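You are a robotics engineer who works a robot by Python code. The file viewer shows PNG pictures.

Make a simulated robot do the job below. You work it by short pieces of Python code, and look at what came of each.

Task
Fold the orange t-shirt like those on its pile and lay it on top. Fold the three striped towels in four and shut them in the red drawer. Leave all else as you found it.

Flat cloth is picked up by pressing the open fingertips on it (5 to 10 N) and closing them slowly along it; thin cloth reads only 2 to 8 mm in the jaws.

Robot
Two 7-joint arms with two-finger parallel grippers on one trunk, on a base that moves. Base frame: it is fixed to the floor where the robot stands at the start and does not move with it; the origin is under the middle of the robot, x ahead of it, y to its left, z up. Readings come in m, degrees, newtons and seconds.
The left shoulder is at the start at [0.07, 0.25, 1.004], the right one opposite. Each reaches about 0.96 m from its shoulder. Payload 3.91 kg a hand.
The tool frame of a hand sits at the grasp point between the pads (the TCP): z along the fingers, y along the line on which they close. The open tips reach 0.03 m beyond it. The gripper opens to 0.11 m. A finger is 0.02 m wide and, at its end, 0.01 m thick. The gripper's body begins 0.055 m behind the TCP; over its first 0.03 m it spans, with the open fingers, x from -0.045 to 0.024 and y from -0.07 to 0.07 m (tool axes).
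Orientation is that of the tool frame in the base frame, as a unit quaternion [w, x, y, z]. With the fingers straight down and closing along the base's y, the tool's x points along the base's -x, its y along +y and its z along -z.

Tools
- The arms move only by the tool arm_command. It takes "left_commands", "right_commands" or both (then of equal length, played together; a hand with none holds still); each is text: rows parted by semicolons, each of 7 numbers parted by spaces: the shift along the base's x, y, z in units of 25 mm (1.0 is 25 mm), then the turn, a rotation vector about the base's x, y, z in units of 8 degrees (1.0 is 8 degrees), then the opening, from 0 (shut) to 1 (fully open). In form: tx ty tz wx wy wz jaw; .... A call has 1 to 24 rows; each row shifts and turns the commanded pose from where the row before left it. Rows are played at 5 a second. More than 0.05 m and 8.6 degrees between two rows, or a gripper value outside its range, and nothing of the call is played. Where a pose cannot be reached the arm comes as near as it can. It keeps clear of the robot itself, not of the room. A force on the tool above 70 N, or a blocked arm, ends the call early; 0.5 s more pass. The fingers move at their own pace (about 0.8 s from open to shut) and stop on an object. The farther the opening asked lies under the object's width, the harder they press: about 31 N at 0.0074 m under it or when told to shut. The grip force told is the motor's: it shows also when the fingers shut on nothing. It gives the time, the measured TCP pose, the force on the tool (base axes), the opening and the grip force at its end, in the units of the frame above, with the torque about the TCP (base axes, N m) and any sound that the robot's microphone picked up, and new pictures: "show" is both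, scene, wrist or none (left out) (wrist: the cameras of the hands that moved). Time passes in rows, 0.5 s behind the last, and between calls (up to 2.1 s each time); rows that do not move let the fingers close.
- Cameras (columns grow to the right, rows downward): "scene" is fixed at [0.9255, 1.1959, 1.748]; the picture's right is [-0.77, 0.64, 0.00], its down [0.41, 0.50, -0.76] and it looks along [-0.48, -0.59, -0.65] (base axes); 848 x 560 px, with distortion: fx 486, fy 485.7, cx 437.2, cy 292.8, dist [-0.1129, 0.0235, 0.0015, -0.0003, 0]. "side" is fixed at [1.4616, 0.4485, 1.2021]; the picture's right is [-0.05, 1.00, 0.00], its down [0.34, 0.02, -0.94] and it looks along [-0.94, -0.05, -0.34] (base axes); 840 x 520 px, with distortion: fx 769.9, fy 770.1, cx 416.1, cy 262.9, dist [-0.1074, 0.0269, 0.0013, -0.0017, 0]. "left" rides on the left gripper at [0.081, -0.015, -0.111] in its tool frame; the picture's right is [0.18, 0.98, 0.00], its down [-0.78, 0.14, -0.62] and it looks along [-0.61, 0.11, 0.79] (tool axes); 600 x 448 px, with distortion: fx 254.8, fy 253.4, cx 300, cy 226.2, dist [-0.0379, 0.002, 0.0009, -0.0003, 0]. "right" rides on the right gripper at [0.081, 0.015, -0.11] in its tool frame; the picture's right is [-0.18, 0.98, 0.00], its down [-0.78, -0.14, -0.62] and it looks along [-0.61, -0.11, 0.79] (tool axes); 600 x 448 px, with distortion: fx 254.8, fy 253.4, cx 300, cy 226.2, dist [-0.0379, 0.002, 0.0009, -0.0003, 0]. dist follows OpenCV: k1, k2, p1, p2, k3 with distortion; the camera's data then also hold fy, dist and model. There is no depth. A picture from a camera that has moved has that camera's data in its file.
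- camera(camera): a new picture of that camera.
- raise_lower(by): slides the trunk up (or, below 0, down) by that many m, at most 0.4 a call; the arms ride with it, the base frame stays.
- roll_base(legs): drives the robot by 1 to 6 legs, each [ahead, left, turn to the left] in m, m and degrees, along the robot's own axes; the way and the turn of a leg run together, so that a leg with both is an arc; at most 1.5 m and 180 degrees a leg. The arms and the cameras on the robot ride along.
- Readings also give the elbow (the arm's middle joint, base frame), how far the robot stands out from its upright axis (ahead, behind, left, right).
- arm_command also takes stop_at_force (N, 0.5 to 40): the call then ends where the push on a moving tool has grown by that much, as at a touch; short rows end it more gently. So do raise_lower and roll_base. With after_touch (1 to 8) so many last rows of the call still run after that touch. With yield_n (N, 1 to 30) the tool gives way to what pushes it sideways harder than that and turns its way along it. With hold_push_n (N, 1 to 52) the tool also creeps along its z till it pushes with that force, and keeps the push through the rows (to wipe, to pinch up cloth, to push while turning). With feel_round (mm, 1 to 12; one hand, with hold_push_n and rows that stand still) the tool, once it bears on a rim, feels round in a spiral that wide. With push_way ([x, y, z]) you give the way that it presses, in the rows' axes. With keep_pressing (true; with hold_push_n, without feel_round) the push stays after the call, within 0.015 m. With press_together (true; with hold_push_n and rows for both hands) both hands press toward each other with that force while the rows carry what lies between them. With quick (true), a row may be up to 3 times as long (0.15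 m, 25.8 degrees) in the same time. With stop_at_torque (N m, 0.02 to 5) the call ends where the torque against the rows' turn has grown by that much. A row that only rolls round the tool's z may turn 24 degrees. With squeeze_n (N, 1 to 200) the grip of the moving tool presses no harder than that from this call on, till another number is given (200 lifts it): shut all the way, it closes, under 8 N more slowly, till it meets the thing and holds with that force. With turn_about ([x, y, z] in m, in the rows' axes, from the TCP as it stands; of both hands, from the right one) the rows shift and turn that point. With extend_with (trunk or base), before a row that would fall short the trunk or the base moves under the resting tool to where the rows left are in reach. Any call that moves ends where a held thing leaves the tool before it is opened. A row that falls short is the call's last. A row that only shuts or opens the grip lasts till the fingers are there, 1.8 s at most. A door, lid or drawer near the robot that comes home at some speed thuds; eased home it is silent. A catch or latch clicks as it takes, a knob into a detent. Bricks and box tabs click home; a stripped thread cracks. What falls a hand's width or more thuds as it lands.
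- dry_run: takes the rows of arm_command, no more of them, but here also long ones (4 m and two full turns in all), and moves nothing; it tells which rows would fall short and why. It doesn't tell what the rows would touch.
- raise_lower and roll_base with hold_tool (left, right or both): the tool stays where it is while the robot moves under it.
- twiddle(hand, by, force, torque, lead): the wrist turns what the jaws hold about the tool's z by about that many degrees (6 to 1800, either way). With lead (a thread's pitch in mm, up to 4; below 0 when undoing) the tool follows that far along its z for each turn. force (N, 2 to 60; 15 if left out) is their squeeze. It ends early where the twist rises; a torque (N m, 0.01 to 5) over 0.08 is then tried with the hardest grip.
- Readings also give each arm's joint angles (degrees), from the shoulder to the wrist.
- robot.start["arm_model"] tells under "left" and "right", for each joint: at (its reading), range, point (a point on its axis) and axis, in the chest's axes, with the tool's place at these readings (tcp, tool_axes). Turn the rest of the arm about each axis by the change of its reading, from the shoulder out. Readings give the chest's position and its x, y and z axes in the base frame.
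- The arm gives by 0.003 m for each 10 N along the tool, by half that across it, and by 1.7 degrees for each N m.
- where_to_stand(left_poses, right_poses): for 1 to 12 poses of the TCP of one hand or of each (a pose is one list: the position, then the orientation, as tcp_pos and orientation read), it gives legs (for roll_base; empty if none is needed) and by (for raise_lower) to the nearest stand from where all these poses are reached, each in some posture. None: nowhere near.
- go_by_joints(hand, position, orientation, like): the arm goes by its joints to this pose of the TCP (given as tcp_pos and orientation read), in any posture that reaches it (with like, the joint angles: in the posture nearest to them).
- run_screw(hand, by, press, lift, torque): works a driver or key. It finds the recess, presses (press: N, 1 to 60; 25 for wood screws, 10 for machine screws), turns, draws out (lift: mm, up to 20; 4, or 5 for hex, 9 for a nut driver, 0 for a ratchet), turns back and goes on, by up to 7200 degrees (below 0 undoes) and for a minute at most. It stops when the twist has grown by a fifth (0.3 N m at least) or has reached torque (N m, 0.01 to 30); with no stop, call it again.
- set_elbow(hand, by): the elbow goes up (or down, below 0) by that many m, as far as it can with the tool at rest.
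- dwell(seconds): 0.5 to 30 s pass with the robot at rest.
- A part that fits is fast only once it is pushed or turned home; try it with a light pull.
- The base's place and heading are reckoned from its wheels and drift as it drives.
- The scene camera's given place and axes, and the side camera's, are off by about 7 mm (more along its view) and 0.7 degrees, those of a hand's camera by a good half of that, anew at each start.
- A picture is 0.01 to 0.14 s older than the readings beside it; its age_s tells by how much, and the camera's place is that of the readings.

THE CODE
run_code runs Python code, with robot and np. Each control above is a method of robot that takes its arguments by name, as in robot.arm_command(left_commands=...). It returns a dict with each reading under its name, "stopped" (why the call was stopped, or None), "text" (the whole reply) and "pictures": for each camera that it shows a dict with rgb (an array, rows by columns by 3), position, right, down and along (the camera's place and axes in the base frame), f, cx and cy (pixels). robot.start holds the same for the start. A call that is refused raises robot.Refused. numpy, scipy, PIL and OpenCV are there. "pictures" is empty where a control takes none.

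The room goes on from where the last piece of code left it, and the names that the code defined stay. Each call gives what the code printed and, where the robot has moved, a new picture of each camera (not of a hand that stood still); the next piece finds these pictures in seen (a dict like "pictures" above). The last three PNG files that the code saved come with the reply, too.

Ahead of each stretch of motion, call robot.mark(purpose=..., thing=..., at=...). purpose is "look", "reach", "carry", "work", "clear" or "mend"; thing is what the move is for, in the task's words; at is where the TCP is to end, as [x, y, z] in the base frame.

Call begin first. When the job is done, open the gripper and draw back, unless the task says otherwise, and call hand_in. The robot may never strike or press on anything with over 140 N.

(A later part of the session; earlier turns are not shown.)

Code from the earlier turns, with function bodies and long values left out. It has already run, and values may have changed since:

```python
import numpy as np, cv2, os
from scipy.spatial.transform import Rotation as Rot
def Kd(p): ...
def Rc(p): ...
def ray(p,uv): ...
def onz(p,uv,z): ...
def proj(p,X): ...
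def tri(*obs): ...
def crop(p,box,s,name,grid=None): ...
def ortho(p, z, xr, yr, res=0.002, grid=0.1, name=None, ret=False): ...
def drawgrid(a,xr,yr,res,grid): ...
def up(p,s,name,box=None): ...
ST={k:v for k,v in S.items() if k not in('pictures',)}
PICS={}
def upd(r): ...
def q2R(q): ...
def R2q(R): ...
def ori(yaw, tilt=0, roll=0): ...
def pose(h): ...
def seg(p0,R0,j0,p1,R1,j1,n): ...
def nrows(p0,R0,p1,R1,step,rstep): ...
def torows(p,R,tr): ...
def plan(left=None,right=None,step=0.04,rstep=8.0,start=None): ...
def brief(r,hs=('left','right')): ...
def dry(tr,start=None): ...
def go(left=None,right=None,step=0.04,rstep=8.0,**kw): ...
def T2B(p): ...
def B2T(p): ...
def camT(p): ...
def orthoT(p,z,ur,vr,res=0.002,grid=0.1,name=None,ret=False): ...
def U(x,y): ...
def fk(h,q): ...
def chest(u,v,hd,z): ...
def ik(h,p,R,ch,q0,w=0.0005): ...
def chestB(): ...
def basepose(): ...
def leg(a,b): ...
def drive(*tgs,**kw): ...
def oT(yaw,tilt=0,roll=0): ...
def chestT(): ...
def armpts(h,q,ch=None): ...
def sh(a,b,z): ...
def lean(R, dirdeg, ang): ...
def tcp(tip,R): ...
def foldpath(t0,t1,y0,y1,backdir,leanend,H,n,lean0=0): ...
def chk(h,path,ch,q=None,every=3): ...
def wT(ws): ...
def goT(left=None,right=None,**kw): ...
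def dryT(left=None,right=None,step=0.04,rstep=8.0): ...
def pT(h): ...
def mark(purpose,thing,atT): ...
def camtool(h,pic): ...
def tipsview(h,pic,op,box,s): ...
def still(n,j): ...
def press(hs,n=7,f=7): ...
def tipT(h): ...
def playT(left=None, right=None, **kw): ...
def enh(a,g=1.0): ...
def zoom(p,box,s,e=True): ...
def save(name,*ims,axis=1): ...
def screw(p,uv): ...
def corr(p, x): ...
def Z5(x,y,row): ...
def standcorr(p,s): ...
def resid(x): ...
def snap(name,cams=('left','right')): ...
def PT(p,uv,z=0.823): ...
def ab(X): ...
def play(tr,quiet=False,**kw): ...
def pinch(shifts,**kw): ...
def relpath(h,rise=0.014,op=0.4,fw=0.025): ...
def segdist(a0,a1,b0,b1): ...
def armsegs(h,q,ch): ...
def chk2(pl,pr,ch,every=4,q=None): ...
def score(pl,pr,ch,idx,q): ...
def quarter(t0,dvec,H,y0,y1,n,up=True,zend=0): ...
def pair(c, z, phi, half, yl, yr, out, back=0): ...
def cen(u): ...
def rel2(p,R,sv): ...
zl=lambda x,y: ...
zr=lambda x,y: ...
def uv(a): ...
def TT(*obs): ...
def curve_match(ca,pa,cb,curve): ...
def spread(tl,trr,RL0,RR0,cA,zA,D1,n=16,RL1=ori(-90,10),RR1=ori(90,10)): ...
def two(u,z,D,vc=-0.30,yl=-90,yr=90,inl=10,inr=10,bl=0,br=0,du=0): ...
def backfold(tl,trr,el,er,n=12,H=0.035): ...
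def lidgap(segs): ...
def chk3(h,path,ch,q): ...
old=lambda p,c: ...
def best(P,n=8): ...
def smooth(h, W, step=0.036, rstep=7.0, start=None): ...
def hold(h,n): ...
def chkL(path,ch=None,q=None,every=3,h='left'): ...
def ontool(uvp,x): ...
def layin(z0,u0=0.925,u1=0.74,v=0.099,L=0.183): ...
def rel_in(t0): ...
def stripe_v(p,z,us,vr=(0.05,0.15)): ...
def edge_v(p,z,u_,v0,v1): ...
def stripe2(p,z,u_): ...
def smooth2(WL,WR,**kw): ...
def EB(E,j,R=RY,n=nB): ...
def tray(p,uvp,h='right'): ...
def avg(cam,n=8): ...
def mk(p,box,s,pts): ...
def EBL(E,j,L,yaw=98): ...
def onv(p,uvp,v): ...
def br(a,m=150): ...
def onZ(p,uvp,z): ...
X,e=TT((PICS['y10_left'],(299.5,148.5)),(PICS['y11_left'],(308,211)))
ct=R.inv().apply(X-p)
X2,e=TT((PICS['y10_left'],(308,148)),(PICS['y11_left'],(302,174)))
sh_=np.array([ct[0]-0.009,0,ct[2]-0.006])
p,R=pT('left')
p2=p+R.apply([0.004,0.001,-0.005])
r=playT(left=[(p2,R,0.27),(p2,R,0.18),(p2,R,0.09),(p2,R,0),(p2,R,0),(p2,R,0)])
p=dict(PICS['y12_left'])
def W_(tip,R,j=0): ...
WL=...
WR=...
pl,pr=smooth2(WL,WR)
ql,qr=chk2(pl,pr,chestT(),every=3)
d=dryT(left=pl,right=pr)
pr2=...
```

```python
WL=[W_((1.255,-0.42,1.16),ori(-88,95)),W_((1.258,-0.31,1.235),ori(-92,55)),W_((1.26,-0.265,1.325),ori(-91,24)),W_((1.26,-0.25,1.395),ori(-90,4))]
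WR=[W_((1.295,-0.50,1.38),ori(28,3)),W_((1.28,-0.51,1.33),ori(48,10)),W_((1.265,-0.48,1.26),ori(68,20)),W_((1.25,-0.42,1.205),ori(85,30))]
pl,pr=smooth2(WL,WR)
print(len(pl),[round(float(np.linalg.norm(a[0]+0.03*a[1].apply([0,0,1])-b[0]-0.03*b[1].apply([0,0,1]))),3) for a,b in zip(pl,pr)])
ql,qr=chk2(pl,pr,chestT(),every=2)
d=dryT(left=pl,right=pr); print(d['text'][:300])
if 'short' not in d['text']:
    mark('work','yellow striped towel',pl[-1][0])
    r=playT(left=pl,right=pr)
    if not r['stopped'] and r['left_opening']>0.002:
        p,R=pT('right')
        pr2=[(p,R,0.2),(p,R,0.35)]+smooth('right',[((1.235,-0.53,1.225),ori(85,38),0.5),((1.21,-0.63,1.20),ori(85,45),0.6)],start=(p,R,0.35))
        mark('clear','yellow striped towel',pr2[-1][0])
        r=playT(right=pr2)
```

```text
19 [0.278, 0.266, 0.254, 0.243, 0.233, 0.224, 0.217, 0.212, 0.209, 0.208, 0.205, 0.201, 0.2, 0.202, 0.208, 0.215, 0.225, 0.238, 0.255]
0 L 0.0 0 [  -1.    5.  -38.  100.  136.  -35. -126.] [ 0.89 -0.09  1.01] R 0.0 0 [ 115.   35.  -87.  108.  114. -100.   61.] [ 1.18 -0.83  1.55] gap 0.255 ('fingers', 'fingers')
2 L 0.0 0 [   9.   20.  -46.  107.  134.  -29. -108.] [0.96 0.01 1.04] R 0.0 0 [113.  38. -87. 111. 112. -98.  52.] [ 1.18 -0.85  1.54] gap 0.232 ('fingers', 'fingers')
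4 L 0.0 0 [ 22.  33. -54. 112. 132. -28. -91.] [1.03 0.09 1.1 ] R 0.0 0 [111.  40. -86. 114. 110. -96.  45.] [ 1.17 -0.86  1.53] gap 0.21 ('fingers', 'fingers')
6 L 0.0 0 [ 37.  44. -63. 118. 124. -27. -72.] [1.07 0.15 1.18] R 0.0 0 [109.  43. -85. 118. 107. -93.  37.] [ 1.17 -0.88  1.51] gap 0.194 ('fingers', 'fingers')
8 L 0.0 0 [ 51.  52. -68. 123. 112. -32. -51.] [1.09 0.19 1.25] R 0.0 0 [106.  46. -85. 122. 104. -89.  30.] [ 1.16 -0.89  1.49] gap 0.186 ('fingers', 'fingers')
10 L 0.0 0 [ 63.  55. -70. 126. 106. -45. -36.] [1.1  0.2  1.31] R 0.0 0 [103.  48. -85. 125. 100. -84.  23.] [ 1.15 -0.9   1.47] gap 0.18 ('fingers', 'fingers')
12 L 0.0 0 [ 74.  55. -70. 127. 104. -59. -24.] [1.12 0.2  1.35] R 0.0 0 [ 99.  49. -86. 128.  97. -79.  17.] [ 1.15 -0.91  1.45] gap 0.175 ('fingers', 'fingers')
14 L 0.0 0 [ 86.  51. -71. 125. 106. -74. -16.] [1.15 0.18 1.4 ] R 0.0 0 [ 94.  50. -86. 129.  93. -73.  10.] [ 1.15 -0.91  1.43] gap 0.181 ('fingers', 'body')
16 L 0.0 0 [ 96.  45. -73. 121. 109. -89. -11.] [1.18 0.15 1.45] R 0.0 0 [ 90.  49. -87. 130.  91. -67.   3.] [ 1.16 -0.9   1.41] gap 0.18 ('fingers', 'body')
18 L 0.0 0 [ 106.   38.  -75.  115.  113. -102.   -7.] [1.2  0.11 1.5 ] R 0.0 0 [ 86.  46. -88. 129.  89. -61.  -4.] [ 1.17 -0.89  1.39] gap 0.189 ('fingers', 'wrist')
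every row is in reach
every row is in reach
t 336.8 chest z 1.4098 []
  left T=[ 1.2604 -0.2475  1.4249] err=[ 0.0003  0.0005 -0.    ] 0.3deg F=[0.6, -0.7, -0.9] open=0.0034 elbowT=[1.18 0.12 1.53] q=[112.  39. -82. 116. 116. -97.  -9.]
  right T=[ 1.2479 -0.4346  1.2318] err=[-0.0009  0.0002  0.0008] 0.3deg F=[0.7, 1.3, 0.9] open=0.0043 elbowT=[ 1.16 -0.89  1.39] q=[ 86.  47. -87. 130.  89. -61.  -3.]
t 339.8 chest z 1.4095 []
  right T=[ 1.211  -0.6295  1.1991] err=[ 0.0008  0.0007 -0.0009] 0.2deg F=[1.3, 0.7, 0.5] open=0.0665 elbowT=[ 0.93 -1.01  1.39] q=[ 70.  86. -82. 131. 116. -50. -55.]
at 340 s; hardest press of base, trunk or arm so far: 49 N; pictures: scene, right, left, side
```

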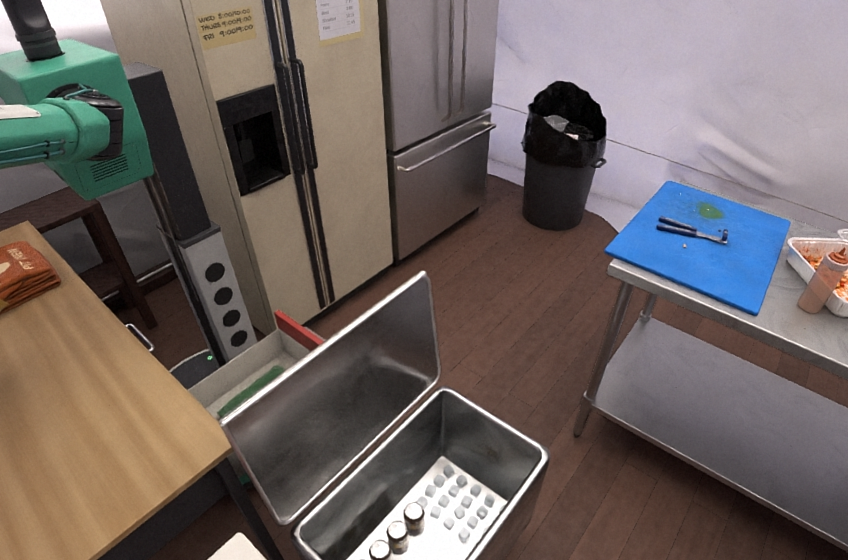

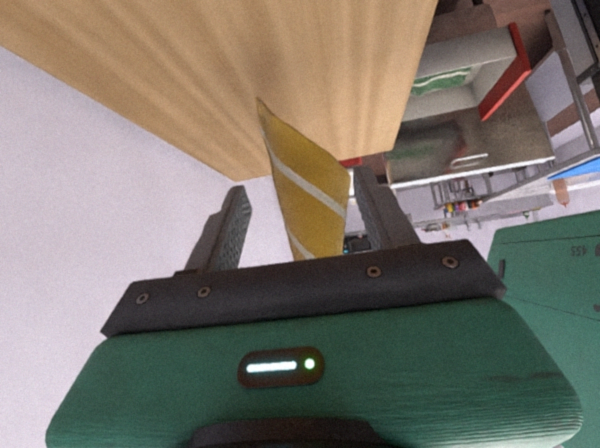

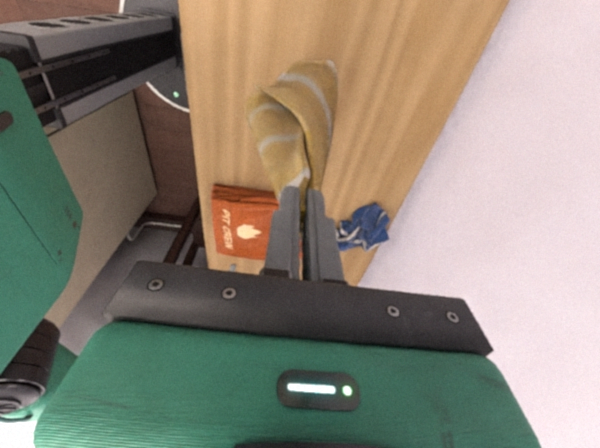

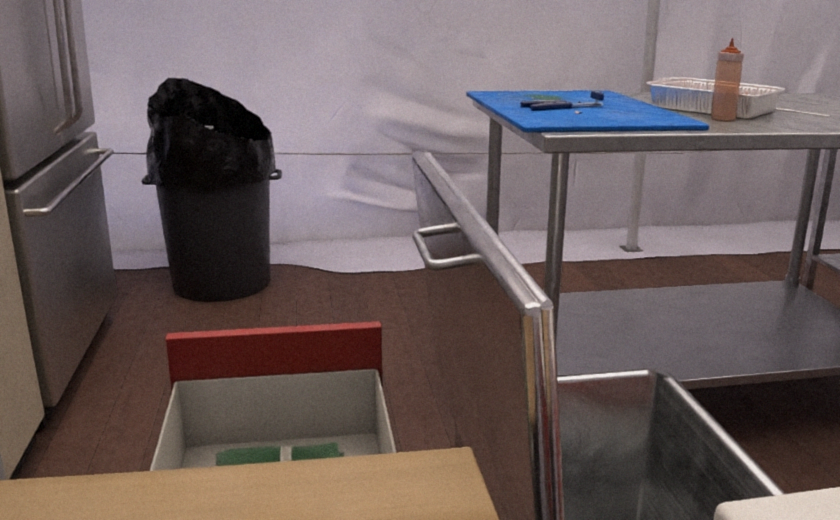

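```python
PICS['y13_left']=avg('left',3); PICS['y13_right']=avg('right',3)
crop(PICS['y13_right'],(160,40,440,290),4,'a.png',grid=20)
crop(PICS['y13_left'],(180,0,420,260),4,'b.png',grid=20)
print(ST['left_opening'])
```

```text
0.0034
at 344 s; hardest press of base, trunk or arm so far: 49 N; pictures: a.png, b.png
```

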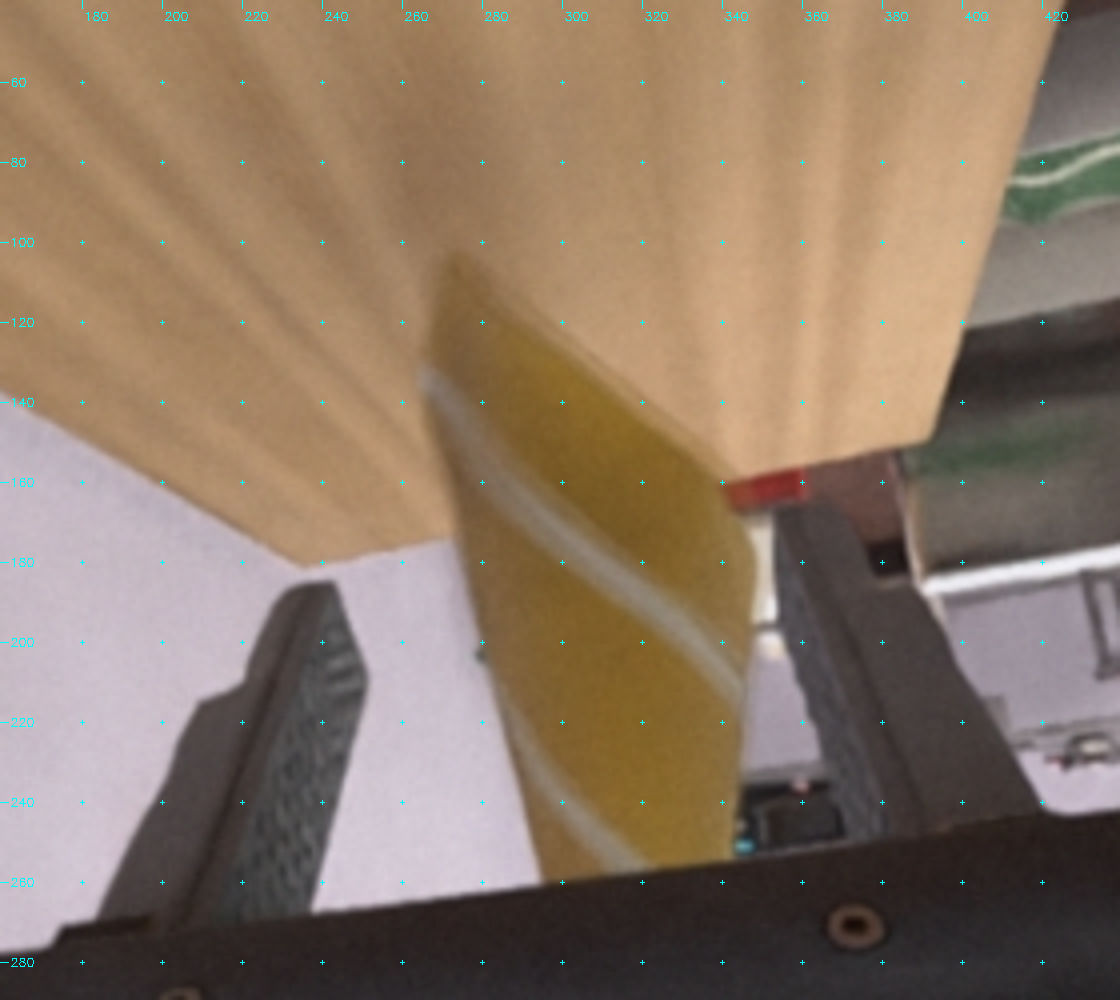

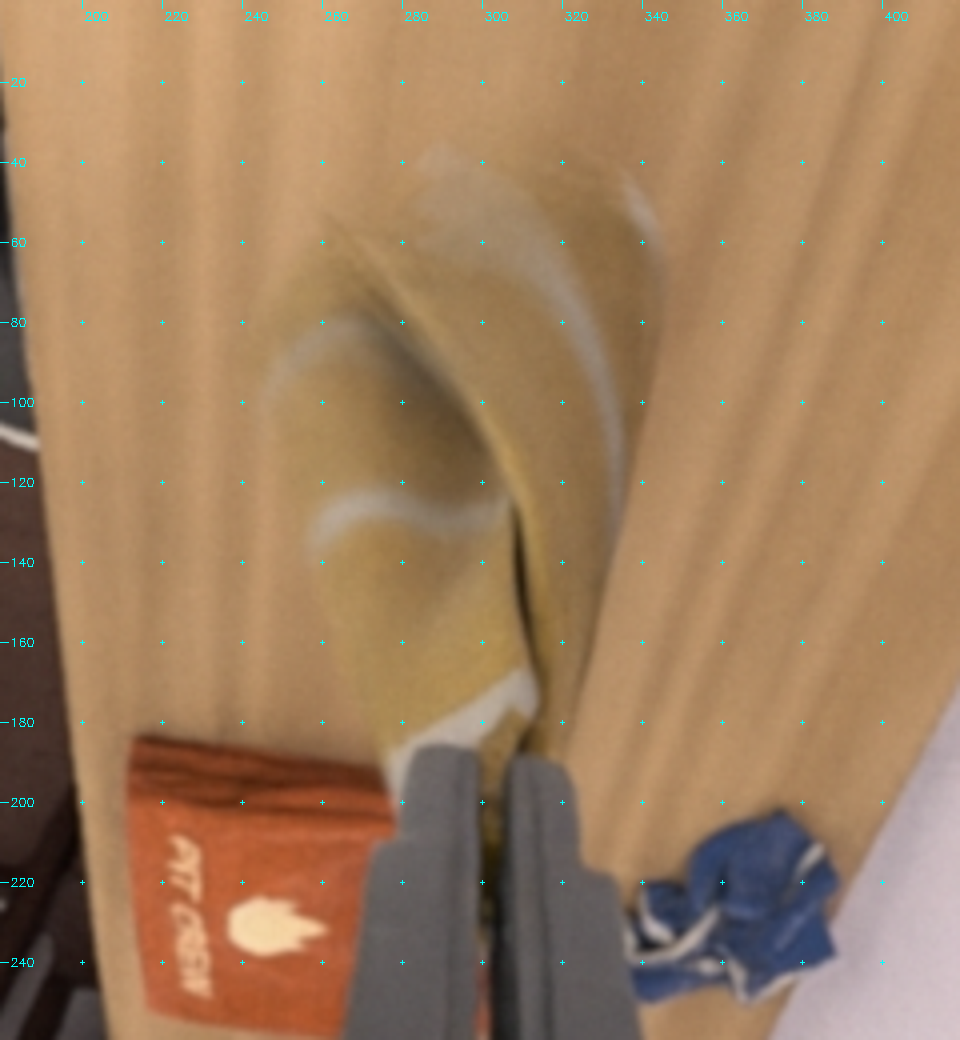

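```python
a=avg('left',1); PICS['y14_left']=avg('left',1); PICS['y14_right']=avg('right',1); b=avg('left',1)
print(np.abs(a['rgb'].astype(float)-b['rgb'])[30:180,240:350].mean())
save('a.png',zoom(a,(220,20,370,200),5),zoom(b,(220,20,370,200),5))
crop(PICS['y14_left'],(220,20,370,200),6,'b.png',grid=10)
crop(PICS['y14_right'],(230,80,380,270),6,'c.png',grid=10)
```

```text
20.217535353535354
at 347 s; hardest press of base, trunk or arm so far: 49 N; pictures: a.png, b.png, c.png
```

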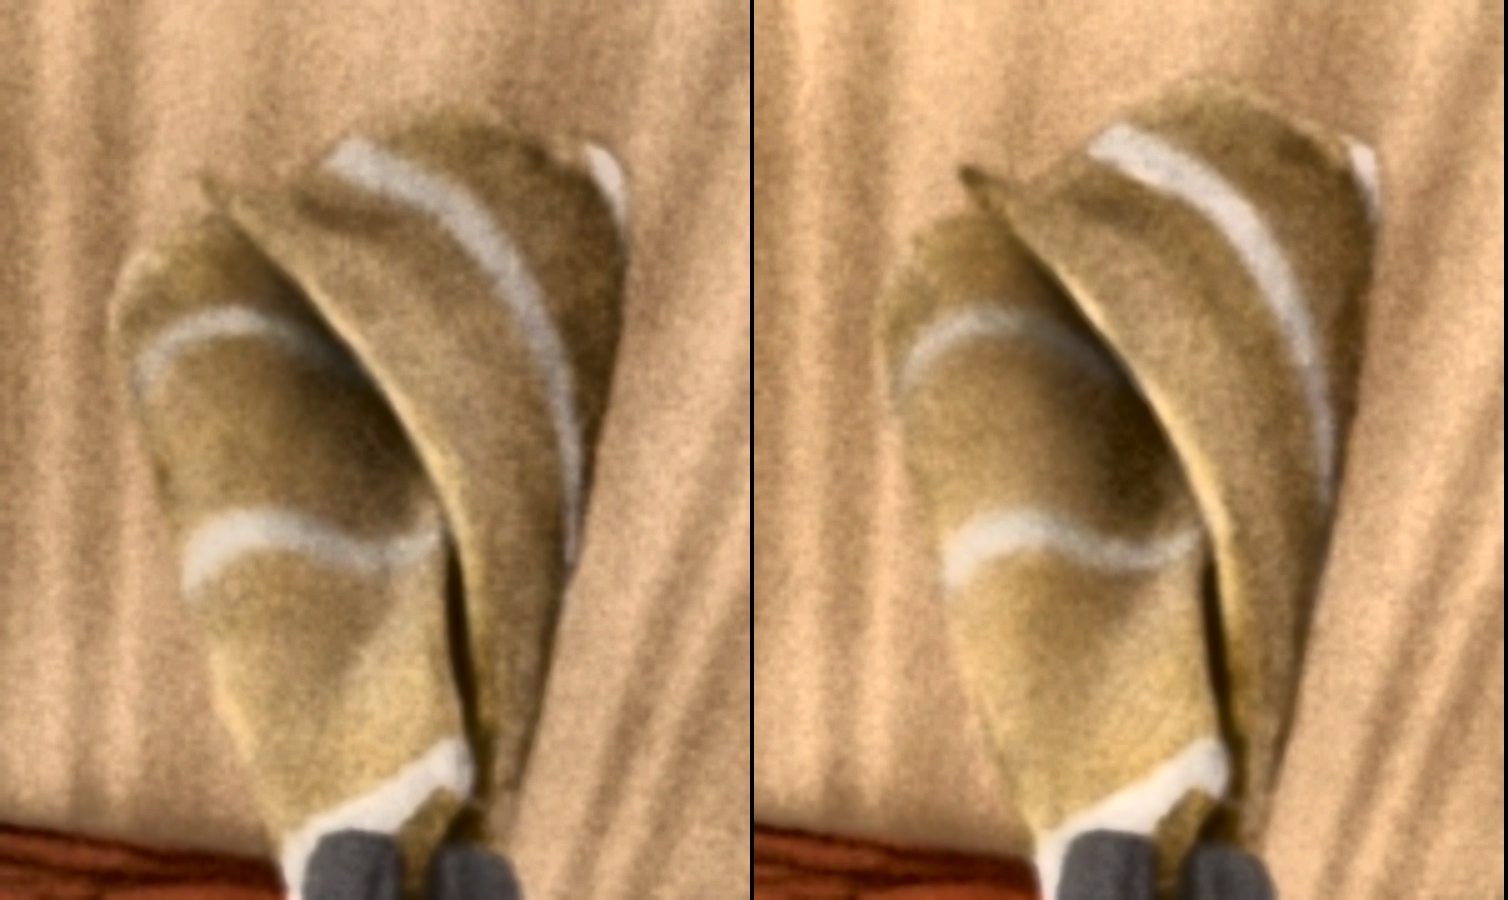

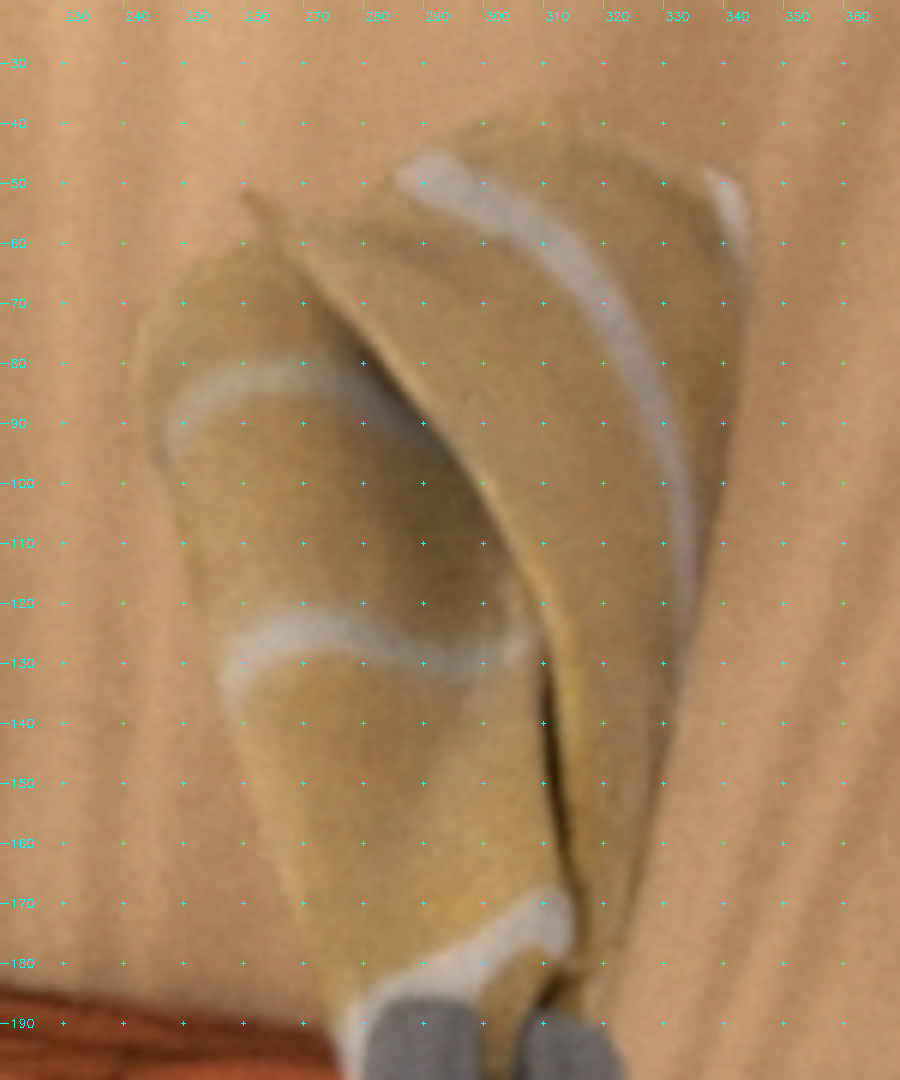

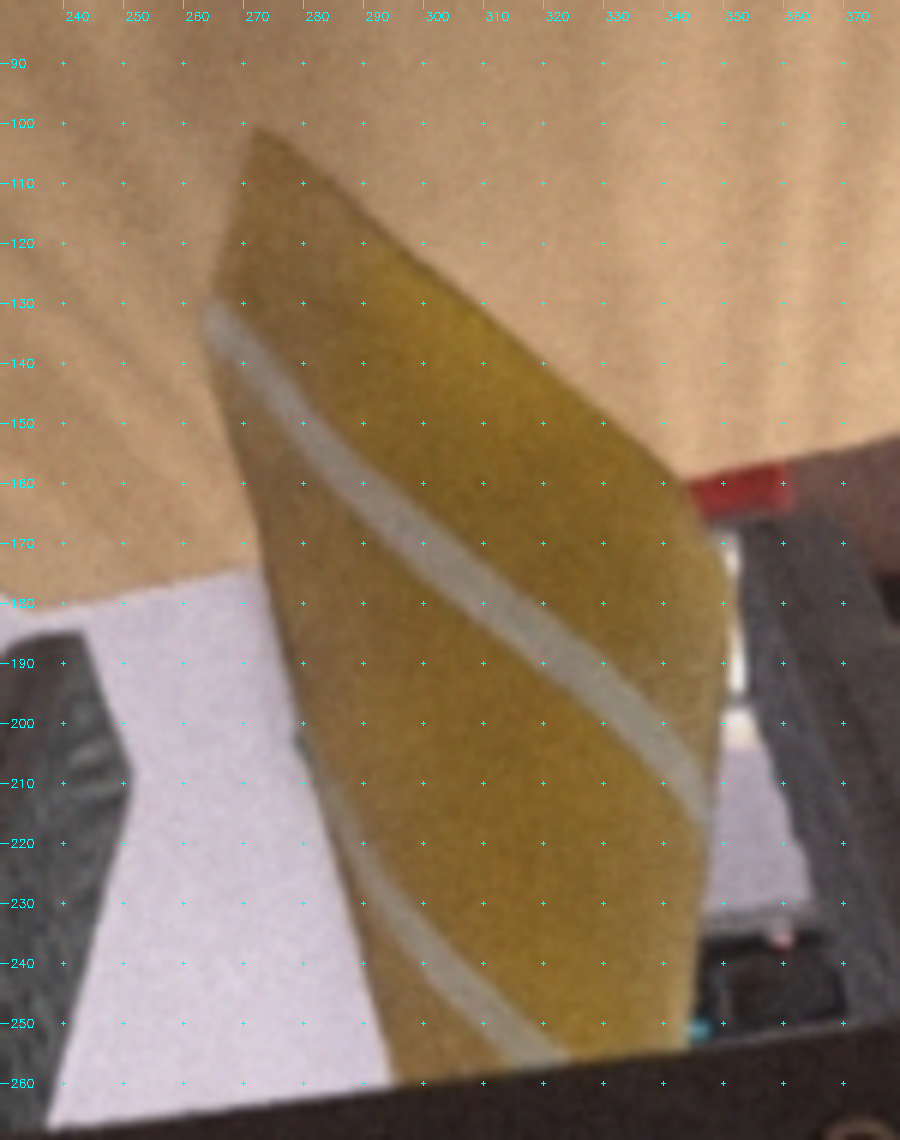

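```python
Lq=PICS['y14_left']; tl=tipT('left'); print(tl)
for z in(1.0,1.015,1.03): 
    D0=onZ(Lq,(261,51.5),z); print('D',D0,np.linalg.norm(D0-tl),proj(PICS['y14_right'],T2B(D0)[None]))
for q_,z in[((272,56),1.01),((288,46),1.0),((288,46),1.01),((288,46),1.02),((312,37),0.99),((270,64),1.05),((290,88),1.12),((245,72),1.05),((340,50),1.0)]:
    print(q_,onZ(Lq,q_,z))
print('lowest',onv(PICS['y14_right'],(272.5,100.5),-0.25),onv(PICS['y14_right'],(272.5,100.5),-0.28))
```

```text
[ 1.2616 -0.2501  1.3946]
D [ 1.1836 -0.2307  1.    ] 0.40268541639334327 [[339.1787 151.5824]]
D [ 1.1854 -0.2285  1.015 ] 0.3877528990322446 [[339.4419 158.6259]]
D [ 1.1872 -0.2264  1.03  ] 0.3728466217997153 [[339.7026 165.673 ]]
(272, 56) [ 1.204  -0.2327  1.01  ]
(288, 46) [ 1.2287 -0.2146  1.    ]
(288, 46) [ 1.2291 -0.2135  1.01  ]
(288, 46) [ 1.2294 -0.2124  1.02  ]
(312, 37) [ 1.267  -0.1955  0.99  ]
(270, 64) [ 1.2053 -0.2385  1.05  ]
(290, 88) [ 1.2431 -0.252   1.12  ]
(245, 72) [ 1.1658 -0.257   1.05  ]
(340, 50) [ 1.318  -0.2046  1.    ]
lowest [ 1.312  -0.25    0.8552] [ 1.3045 -0.28    0.8768]
at 347 s; hardest press of base, trunk or arm so far: 49 N; pictures: none, as the robot has not moved
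```

```python
Dc=np.array([1.186,-0.228,1.02]); Rz=Rot.from_euler('z',55,degrees=True); tn=np.array([1.285,-0.25,1.395]); RLn=ori(-35,4)
Dn=tn+Rz.apply(Dc-tl); RRn=ori(72,82); print(Dn)
pl,pr=smooth2([W_(tn,RLn)],[((1.19,-0.53,1.11),ori(78,66),0.5),(Dn+[0,0,0.015]-0.10*RRn.apply([0,0,1]),RRn,0.45)],rstep=4.5)
ql,qr=chk2(pl,pr,chestT(),every=4); q=chk3('right',[(Dn+[0,0,0.015],RRn)],chestT(),qr)
print([(n,np.round(b,2),round(min(a[2],b[2])-r_,3)) for a,b,r_,n in armsegs('right',q,chestT())])
d=dryT(left=pl,right=pr); print(d['text'][:300])
if 'short' not in d['text']:
    mark('reach','yellow striped towel',Dn)
    r=playT(left=pl,right=pr)
```

```text
[ 1.2236 -0.2993  1.0204]
0 L 0.0 0 [112.  39. -83. 115. 115. -97.  -5.] [1.18 0.12 1.53] R 0.0 0 [ 67.  85. -84. 131. 116. -45. -57.] [ 0.93 -1.01  1.39] gap 0.39 ('upper', 'upper')
4 L 0.0 0 [114.  39. -85. 115. 115. -96.  10.] [1.18 0.12 1.54] R 0.0 0 [ 56.  80. -88. 132. 121. -24. -68.] [ 0.95 -1.    1.36] gap 0.381 ('fingers', 'fingers')
8 L 0.0 0 [116.  38. -87. 114. 114. -94.  26.] [1.18 0.12 1.55] R 0.0 0 [ 36.  67. -78. 128. 127. -11. -82.] [ 0.98 -0.98  1.27] gap 0.366 ('fingers', 'fingers')
12 L 0.0 0 [118.  38. -90. 113. 114. -94.  42.] [1.18 0.11 1.56] R 0.0 0 [ 19.  48. -67. 120. 126.  -6. -92.] [ 0.98 -0.9   1.14] gap 0.353 ('fingers', 'fingers')
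  [ 1.22 -0.3   1.04] 0.0 0 [ 33.  35. -83. 111. 130.   4. -92.] [ 1.07 -0.83  1.13] lid 0.632
[('upper', array([ 1.07, -0.83,  1.13]), np.float64(1.073)), ('fore', array([ 1.17, -0.48,  1.06]), np.float64(1.012)), ('wrist', array([ 1.19, -0.4 ,  1.05]), np.float64(1.003)), ('body', array([ 1.15, -0.36,  1.06]), np.float64(1.023)), ('cam', array([ 1.18, -0.42,  0.96]), np.float64(0.941)), ('fingers', array([ 1.23, -0.28,  1.03]), np.float64(1.017))]
every row is in reach
every row is in reach
t 352.4 chest z 1.4092 []
  left T=[ 1.2827 -0.2488  1.4251] err=[-0.0006 -0.0001  0.0002] 0.3deg F=[0.2, -0.4, -0.8] open=0.0034 elbowT=[1.17 0.11 1.57] q=[118.  38. -90. 113. 115. -94.  42.]
  right T=[ 1.1915 -0.3932  1.0496] err=[-0.0015 -0.0001  0.0003] 0.1deg F=[1.5, 0.7, 1.0] open=0.0491 elbowT=[ 0.98 -0.9   1.15] q=[  20.   49.  -69.  120.  135.   -5. -100.]
at 353 s; hardest press of base, trunk or arm so far: 49 N; pictures: scene, right, left, side
```

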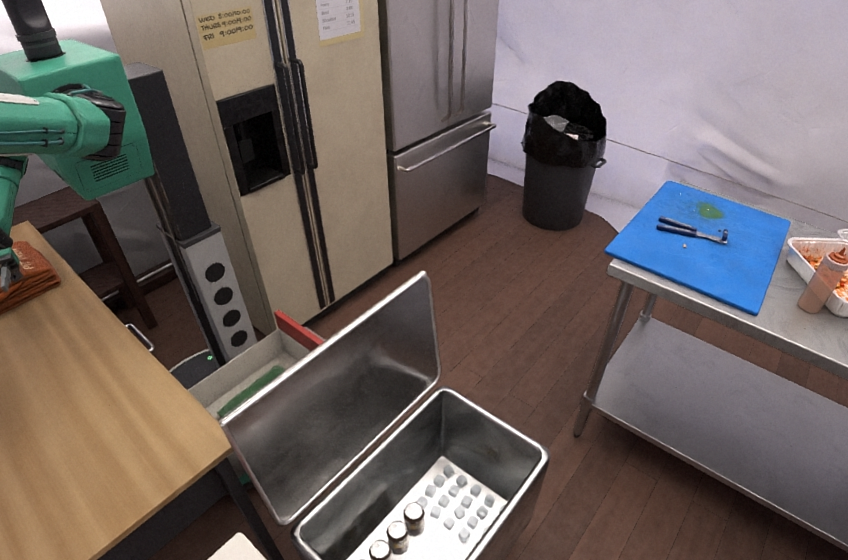

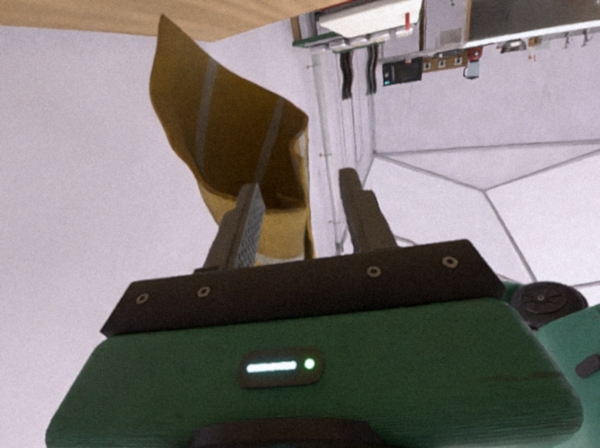

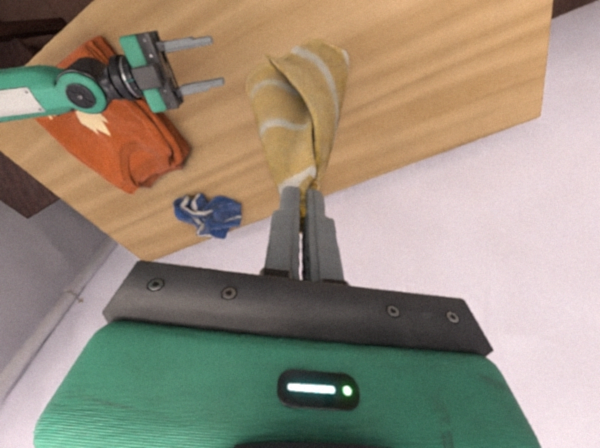

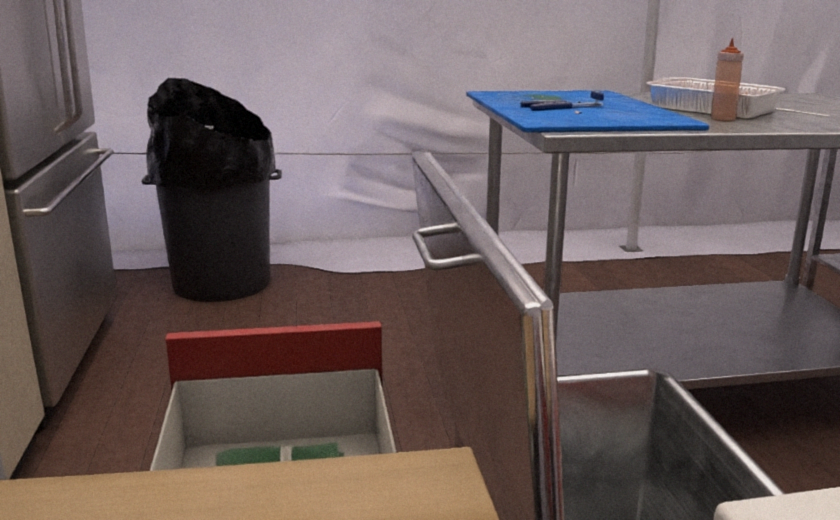

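```python
a=avg('right',1); PICS['y15_left']=avg('left',1); PICS['y15_right']=avg('right',1)
crop(PICS['y15_left'],(200,10,380,200),5.5,'a.png',grid=10)
p=dict(PICS['y15_right']); p['rgb']=br(p['rgb'],190); crop(p,(180,40,420,280),4.5,'b.png',grid=20)
save('c.png',zoom(a,(180,40,420,280),2.5),zoom(PICS['y15_right'],(180,40,420,280),2.5))
print(proj(PICS['y15_left'],T2B(Dn)[None]),proj(PICS['y15_right'],T2B(Dn)[None]))
```

```text
[[261.2334  53.8539]] [[294.3759 129.918 ]]
at 354 s; hardest press of base, trunk or arm so far: 49 N; pictures: a.png, b.png, c.png
```

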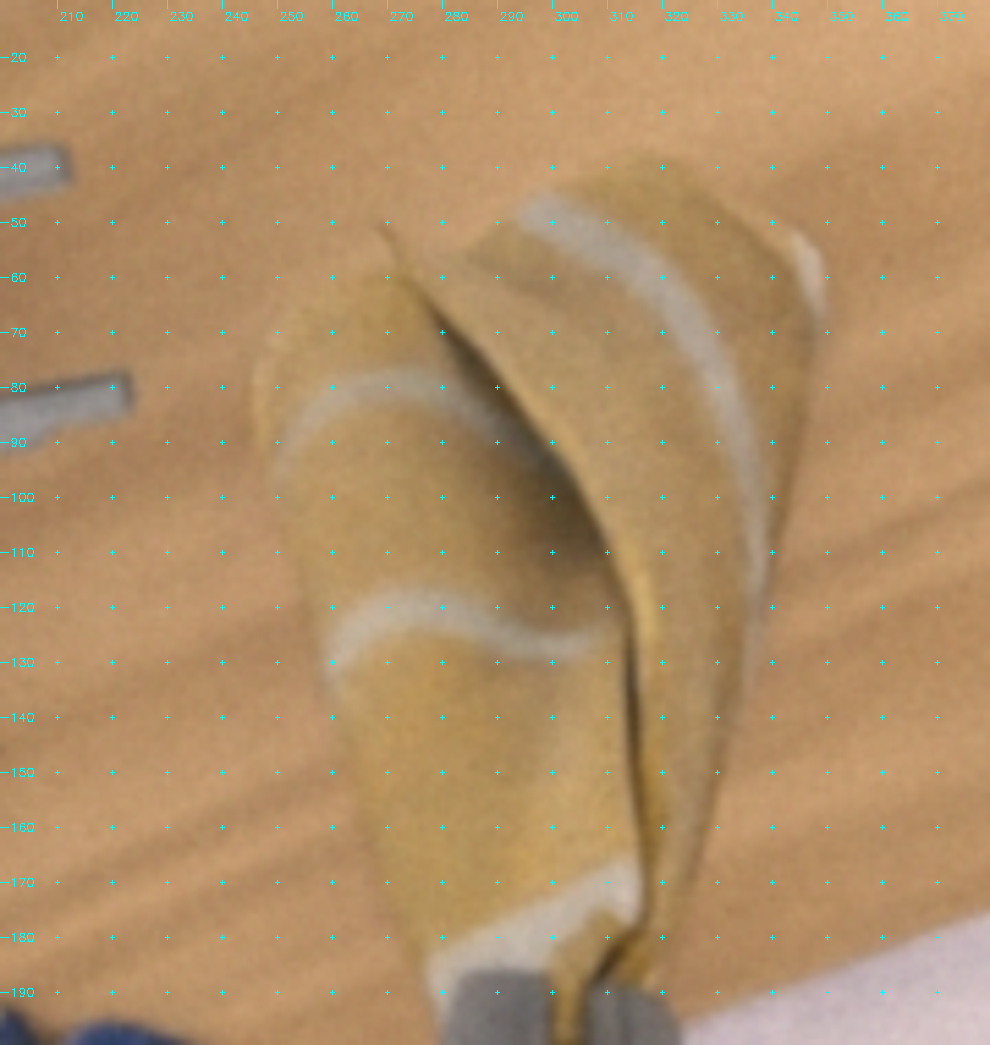

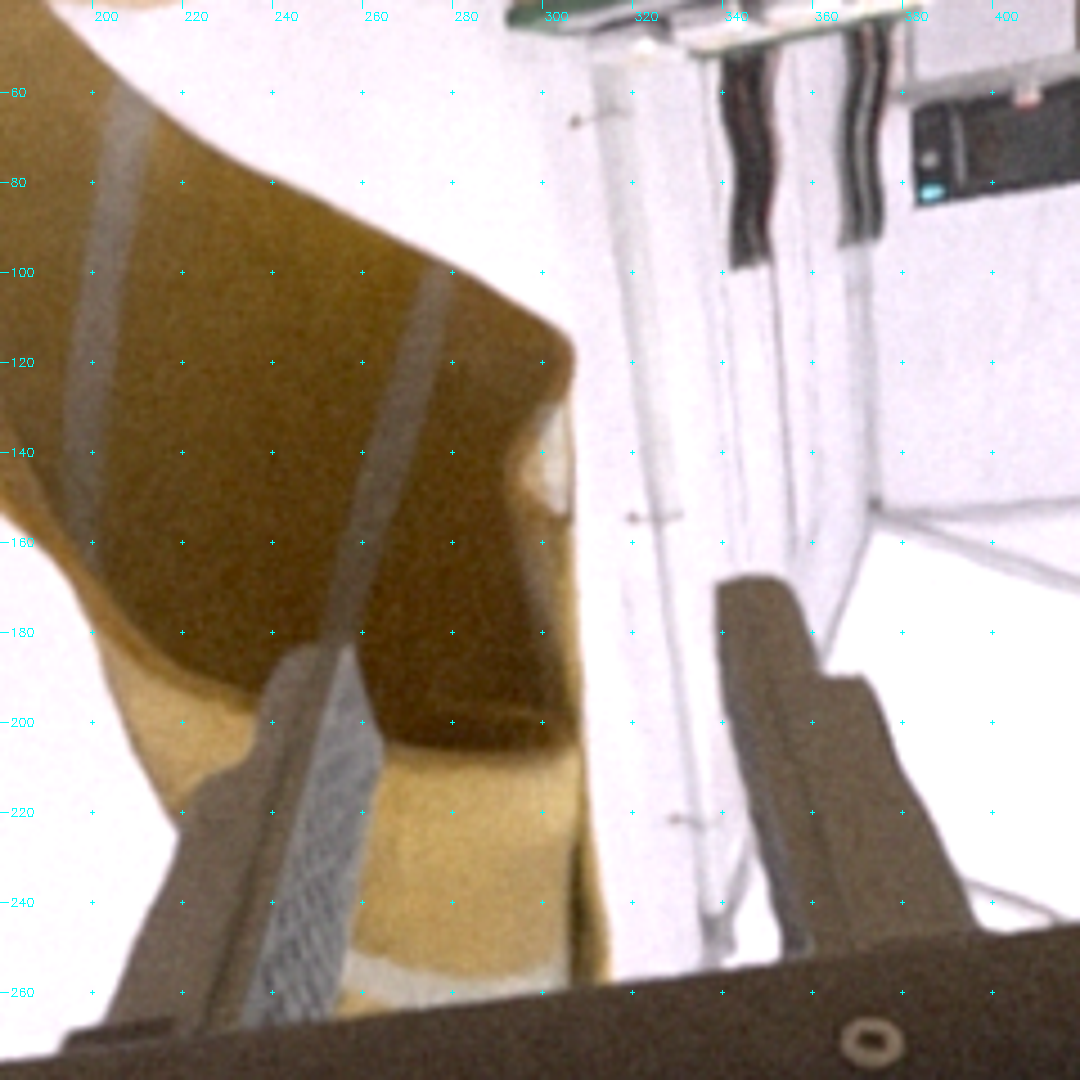

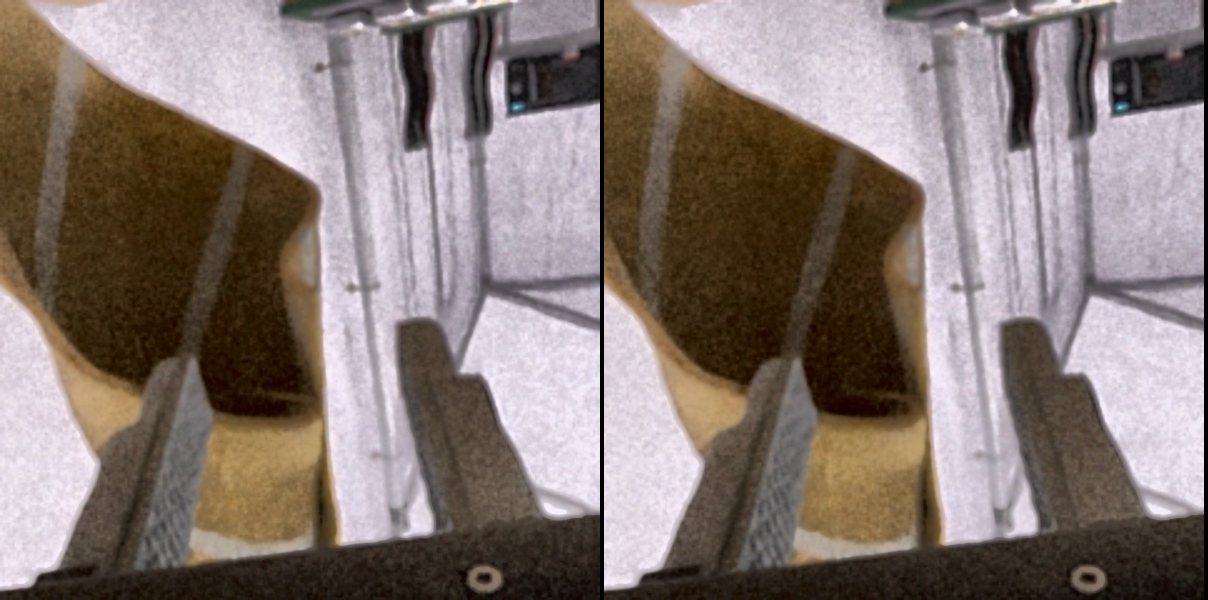

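```python
A,B=PICS['y15_left'],PICS['y15_right']
print('D',curve_match(A,(267.5,50.5),B,[(306,116),(305.5,155),(308,200)]))
print('stripe',curve_match(A,(296,47),B,[(306,116),(302,130),(293,143)]))
print('kink',curve_match(A,(283,57),B,[(302,130),(293,143),(304,155)]))
print('lobe',curve_match(B,(285,207),A,[(272,58),(255,65),(247,76),(248,92)]))
print('lobe2',curve_match(B,(305,205),A,[(290,62),(272,58),(255,65),(247,76)]))
print('edge',curve_match(A,(290,80),B,[(305.5,155),(308,200),(313,255)]))
p=dict(B); p['rgb']=br(p['rgb'],130); crop(p,(270,100,330,220),9,'a.png',grid=10)
```

```text
D ((array([ 1.2228, -0.2839,  1.0422]), [0.0, 0.0]), (np.float64(305.55172413793105), np.float64(150.9655172413793)))
stripe ((array([ 1.2388, -0.2415,  1.0305]), [0.0, 0.0]), (np.float64(302.0), np.float64(130.0)))
kink ((array([ 1.2414, -0.2661,  1.0378]), [0.0004, 0.0004]), (np.float64(293.0), np.float64(143.0)))
lobe ((array([ 1.2361, -0.3217,  1.08  ]), [0.0001, 0.0001]), (np.float64(247.82758620689654), np.float64(74.86206896551724)))
lobe2 ((array([ 1.2294, -0.2923,  1.0928]), [0.0001, 0.0001]), (np.float64(260.86206896551727), np.float64(62.58620689655172)))
edge ((array([ 1.2513, -0.2503,  1.189 ]), [0.0023, 0.0023]), (np.float64(313.0), np.float64(255.0)))
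at 354 s; hardest press of base, trunk or arm so far: 49 N; pictures: a.png
```

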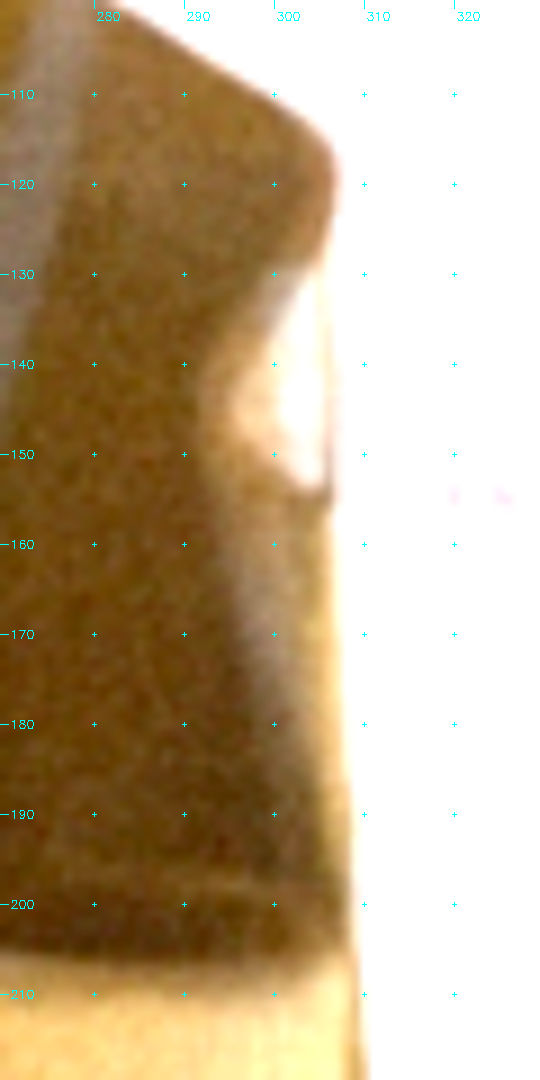

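```python
RR=ori(70,73); tip=np.array([1.236,-0.260,1.049]); z=RR.apply([0,0,1])
pa=smooth('right',[(tcp(tip,RR)-0.045*z+[0,0,-0.008],RR,0.42),(tcp(tip,RR),RR,0.38)],step=0.02,rstep=5)
chkL(pa,h='right',every=2); d=dryT(right=pa); print(d['text'][:100])
r=playT(right=pa)
PICS['y16_left']=avg('left',1); PICS['y16_right']=avg('right',1)
crop(PICS['y16_left'],(200,10,380,200),5.5,'a.png',grid=10)
p=dict(PICS['y16_right']); p['rgb']=br(p['rgb'],150); crop(p,(220,120,380,280),6,'b.png',grid=20)
```

```text
0 [ 1.2  -0.38  1.06] 0.0 0 [  32.   48.  -82.  121.  139.    3. -100.] [ 1.03 -0.9   1.17] lid 0.698 gap 0.343 ('body', 'fingers')
2 [ 1.21 -0.34  1.06] 0.0 0 [  47.   42.  -96.  122.  151.   15. -104.] [ 1.1  -0.87  1.2 ] lid 0.668 gap 0.312 ('body', 'fingers')
4 [ 1.22 -0.3   1.06] 0.0 0 [  52.   36. -100.  119.  156.   20. -105.] [ 1.14 -0.84  1.2 ] lid 0.639 gap 0.293 ('body', 'fingers')
5 [ 1.23 -0.29  1.06] 0.0 0 [  53.   33. -100.  117.  157.   21. -105.] [ 1.15 -0.82  1.2 ] lid 0.625 gap 0.288 ('body', 'fingers')
every row is in reach
every row is in reach
t 356.3 chest z 1.4095 []
  right T=[ 1.227  -0.2872  1.0577] err=[ 0.0008 -0.0001 -0.0001] 0.3deg F=[1.0, 0.5, 1.0] open=0.0422 elbowT=[ 1.17 -0.81  1.22] q=[  58.   33. -106.  117.  149.   23.  -94.]
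at 357 s; hardest press of base, trunk or arm so far: 49 N; pictures: scene, right, side, a.png, b.png
```

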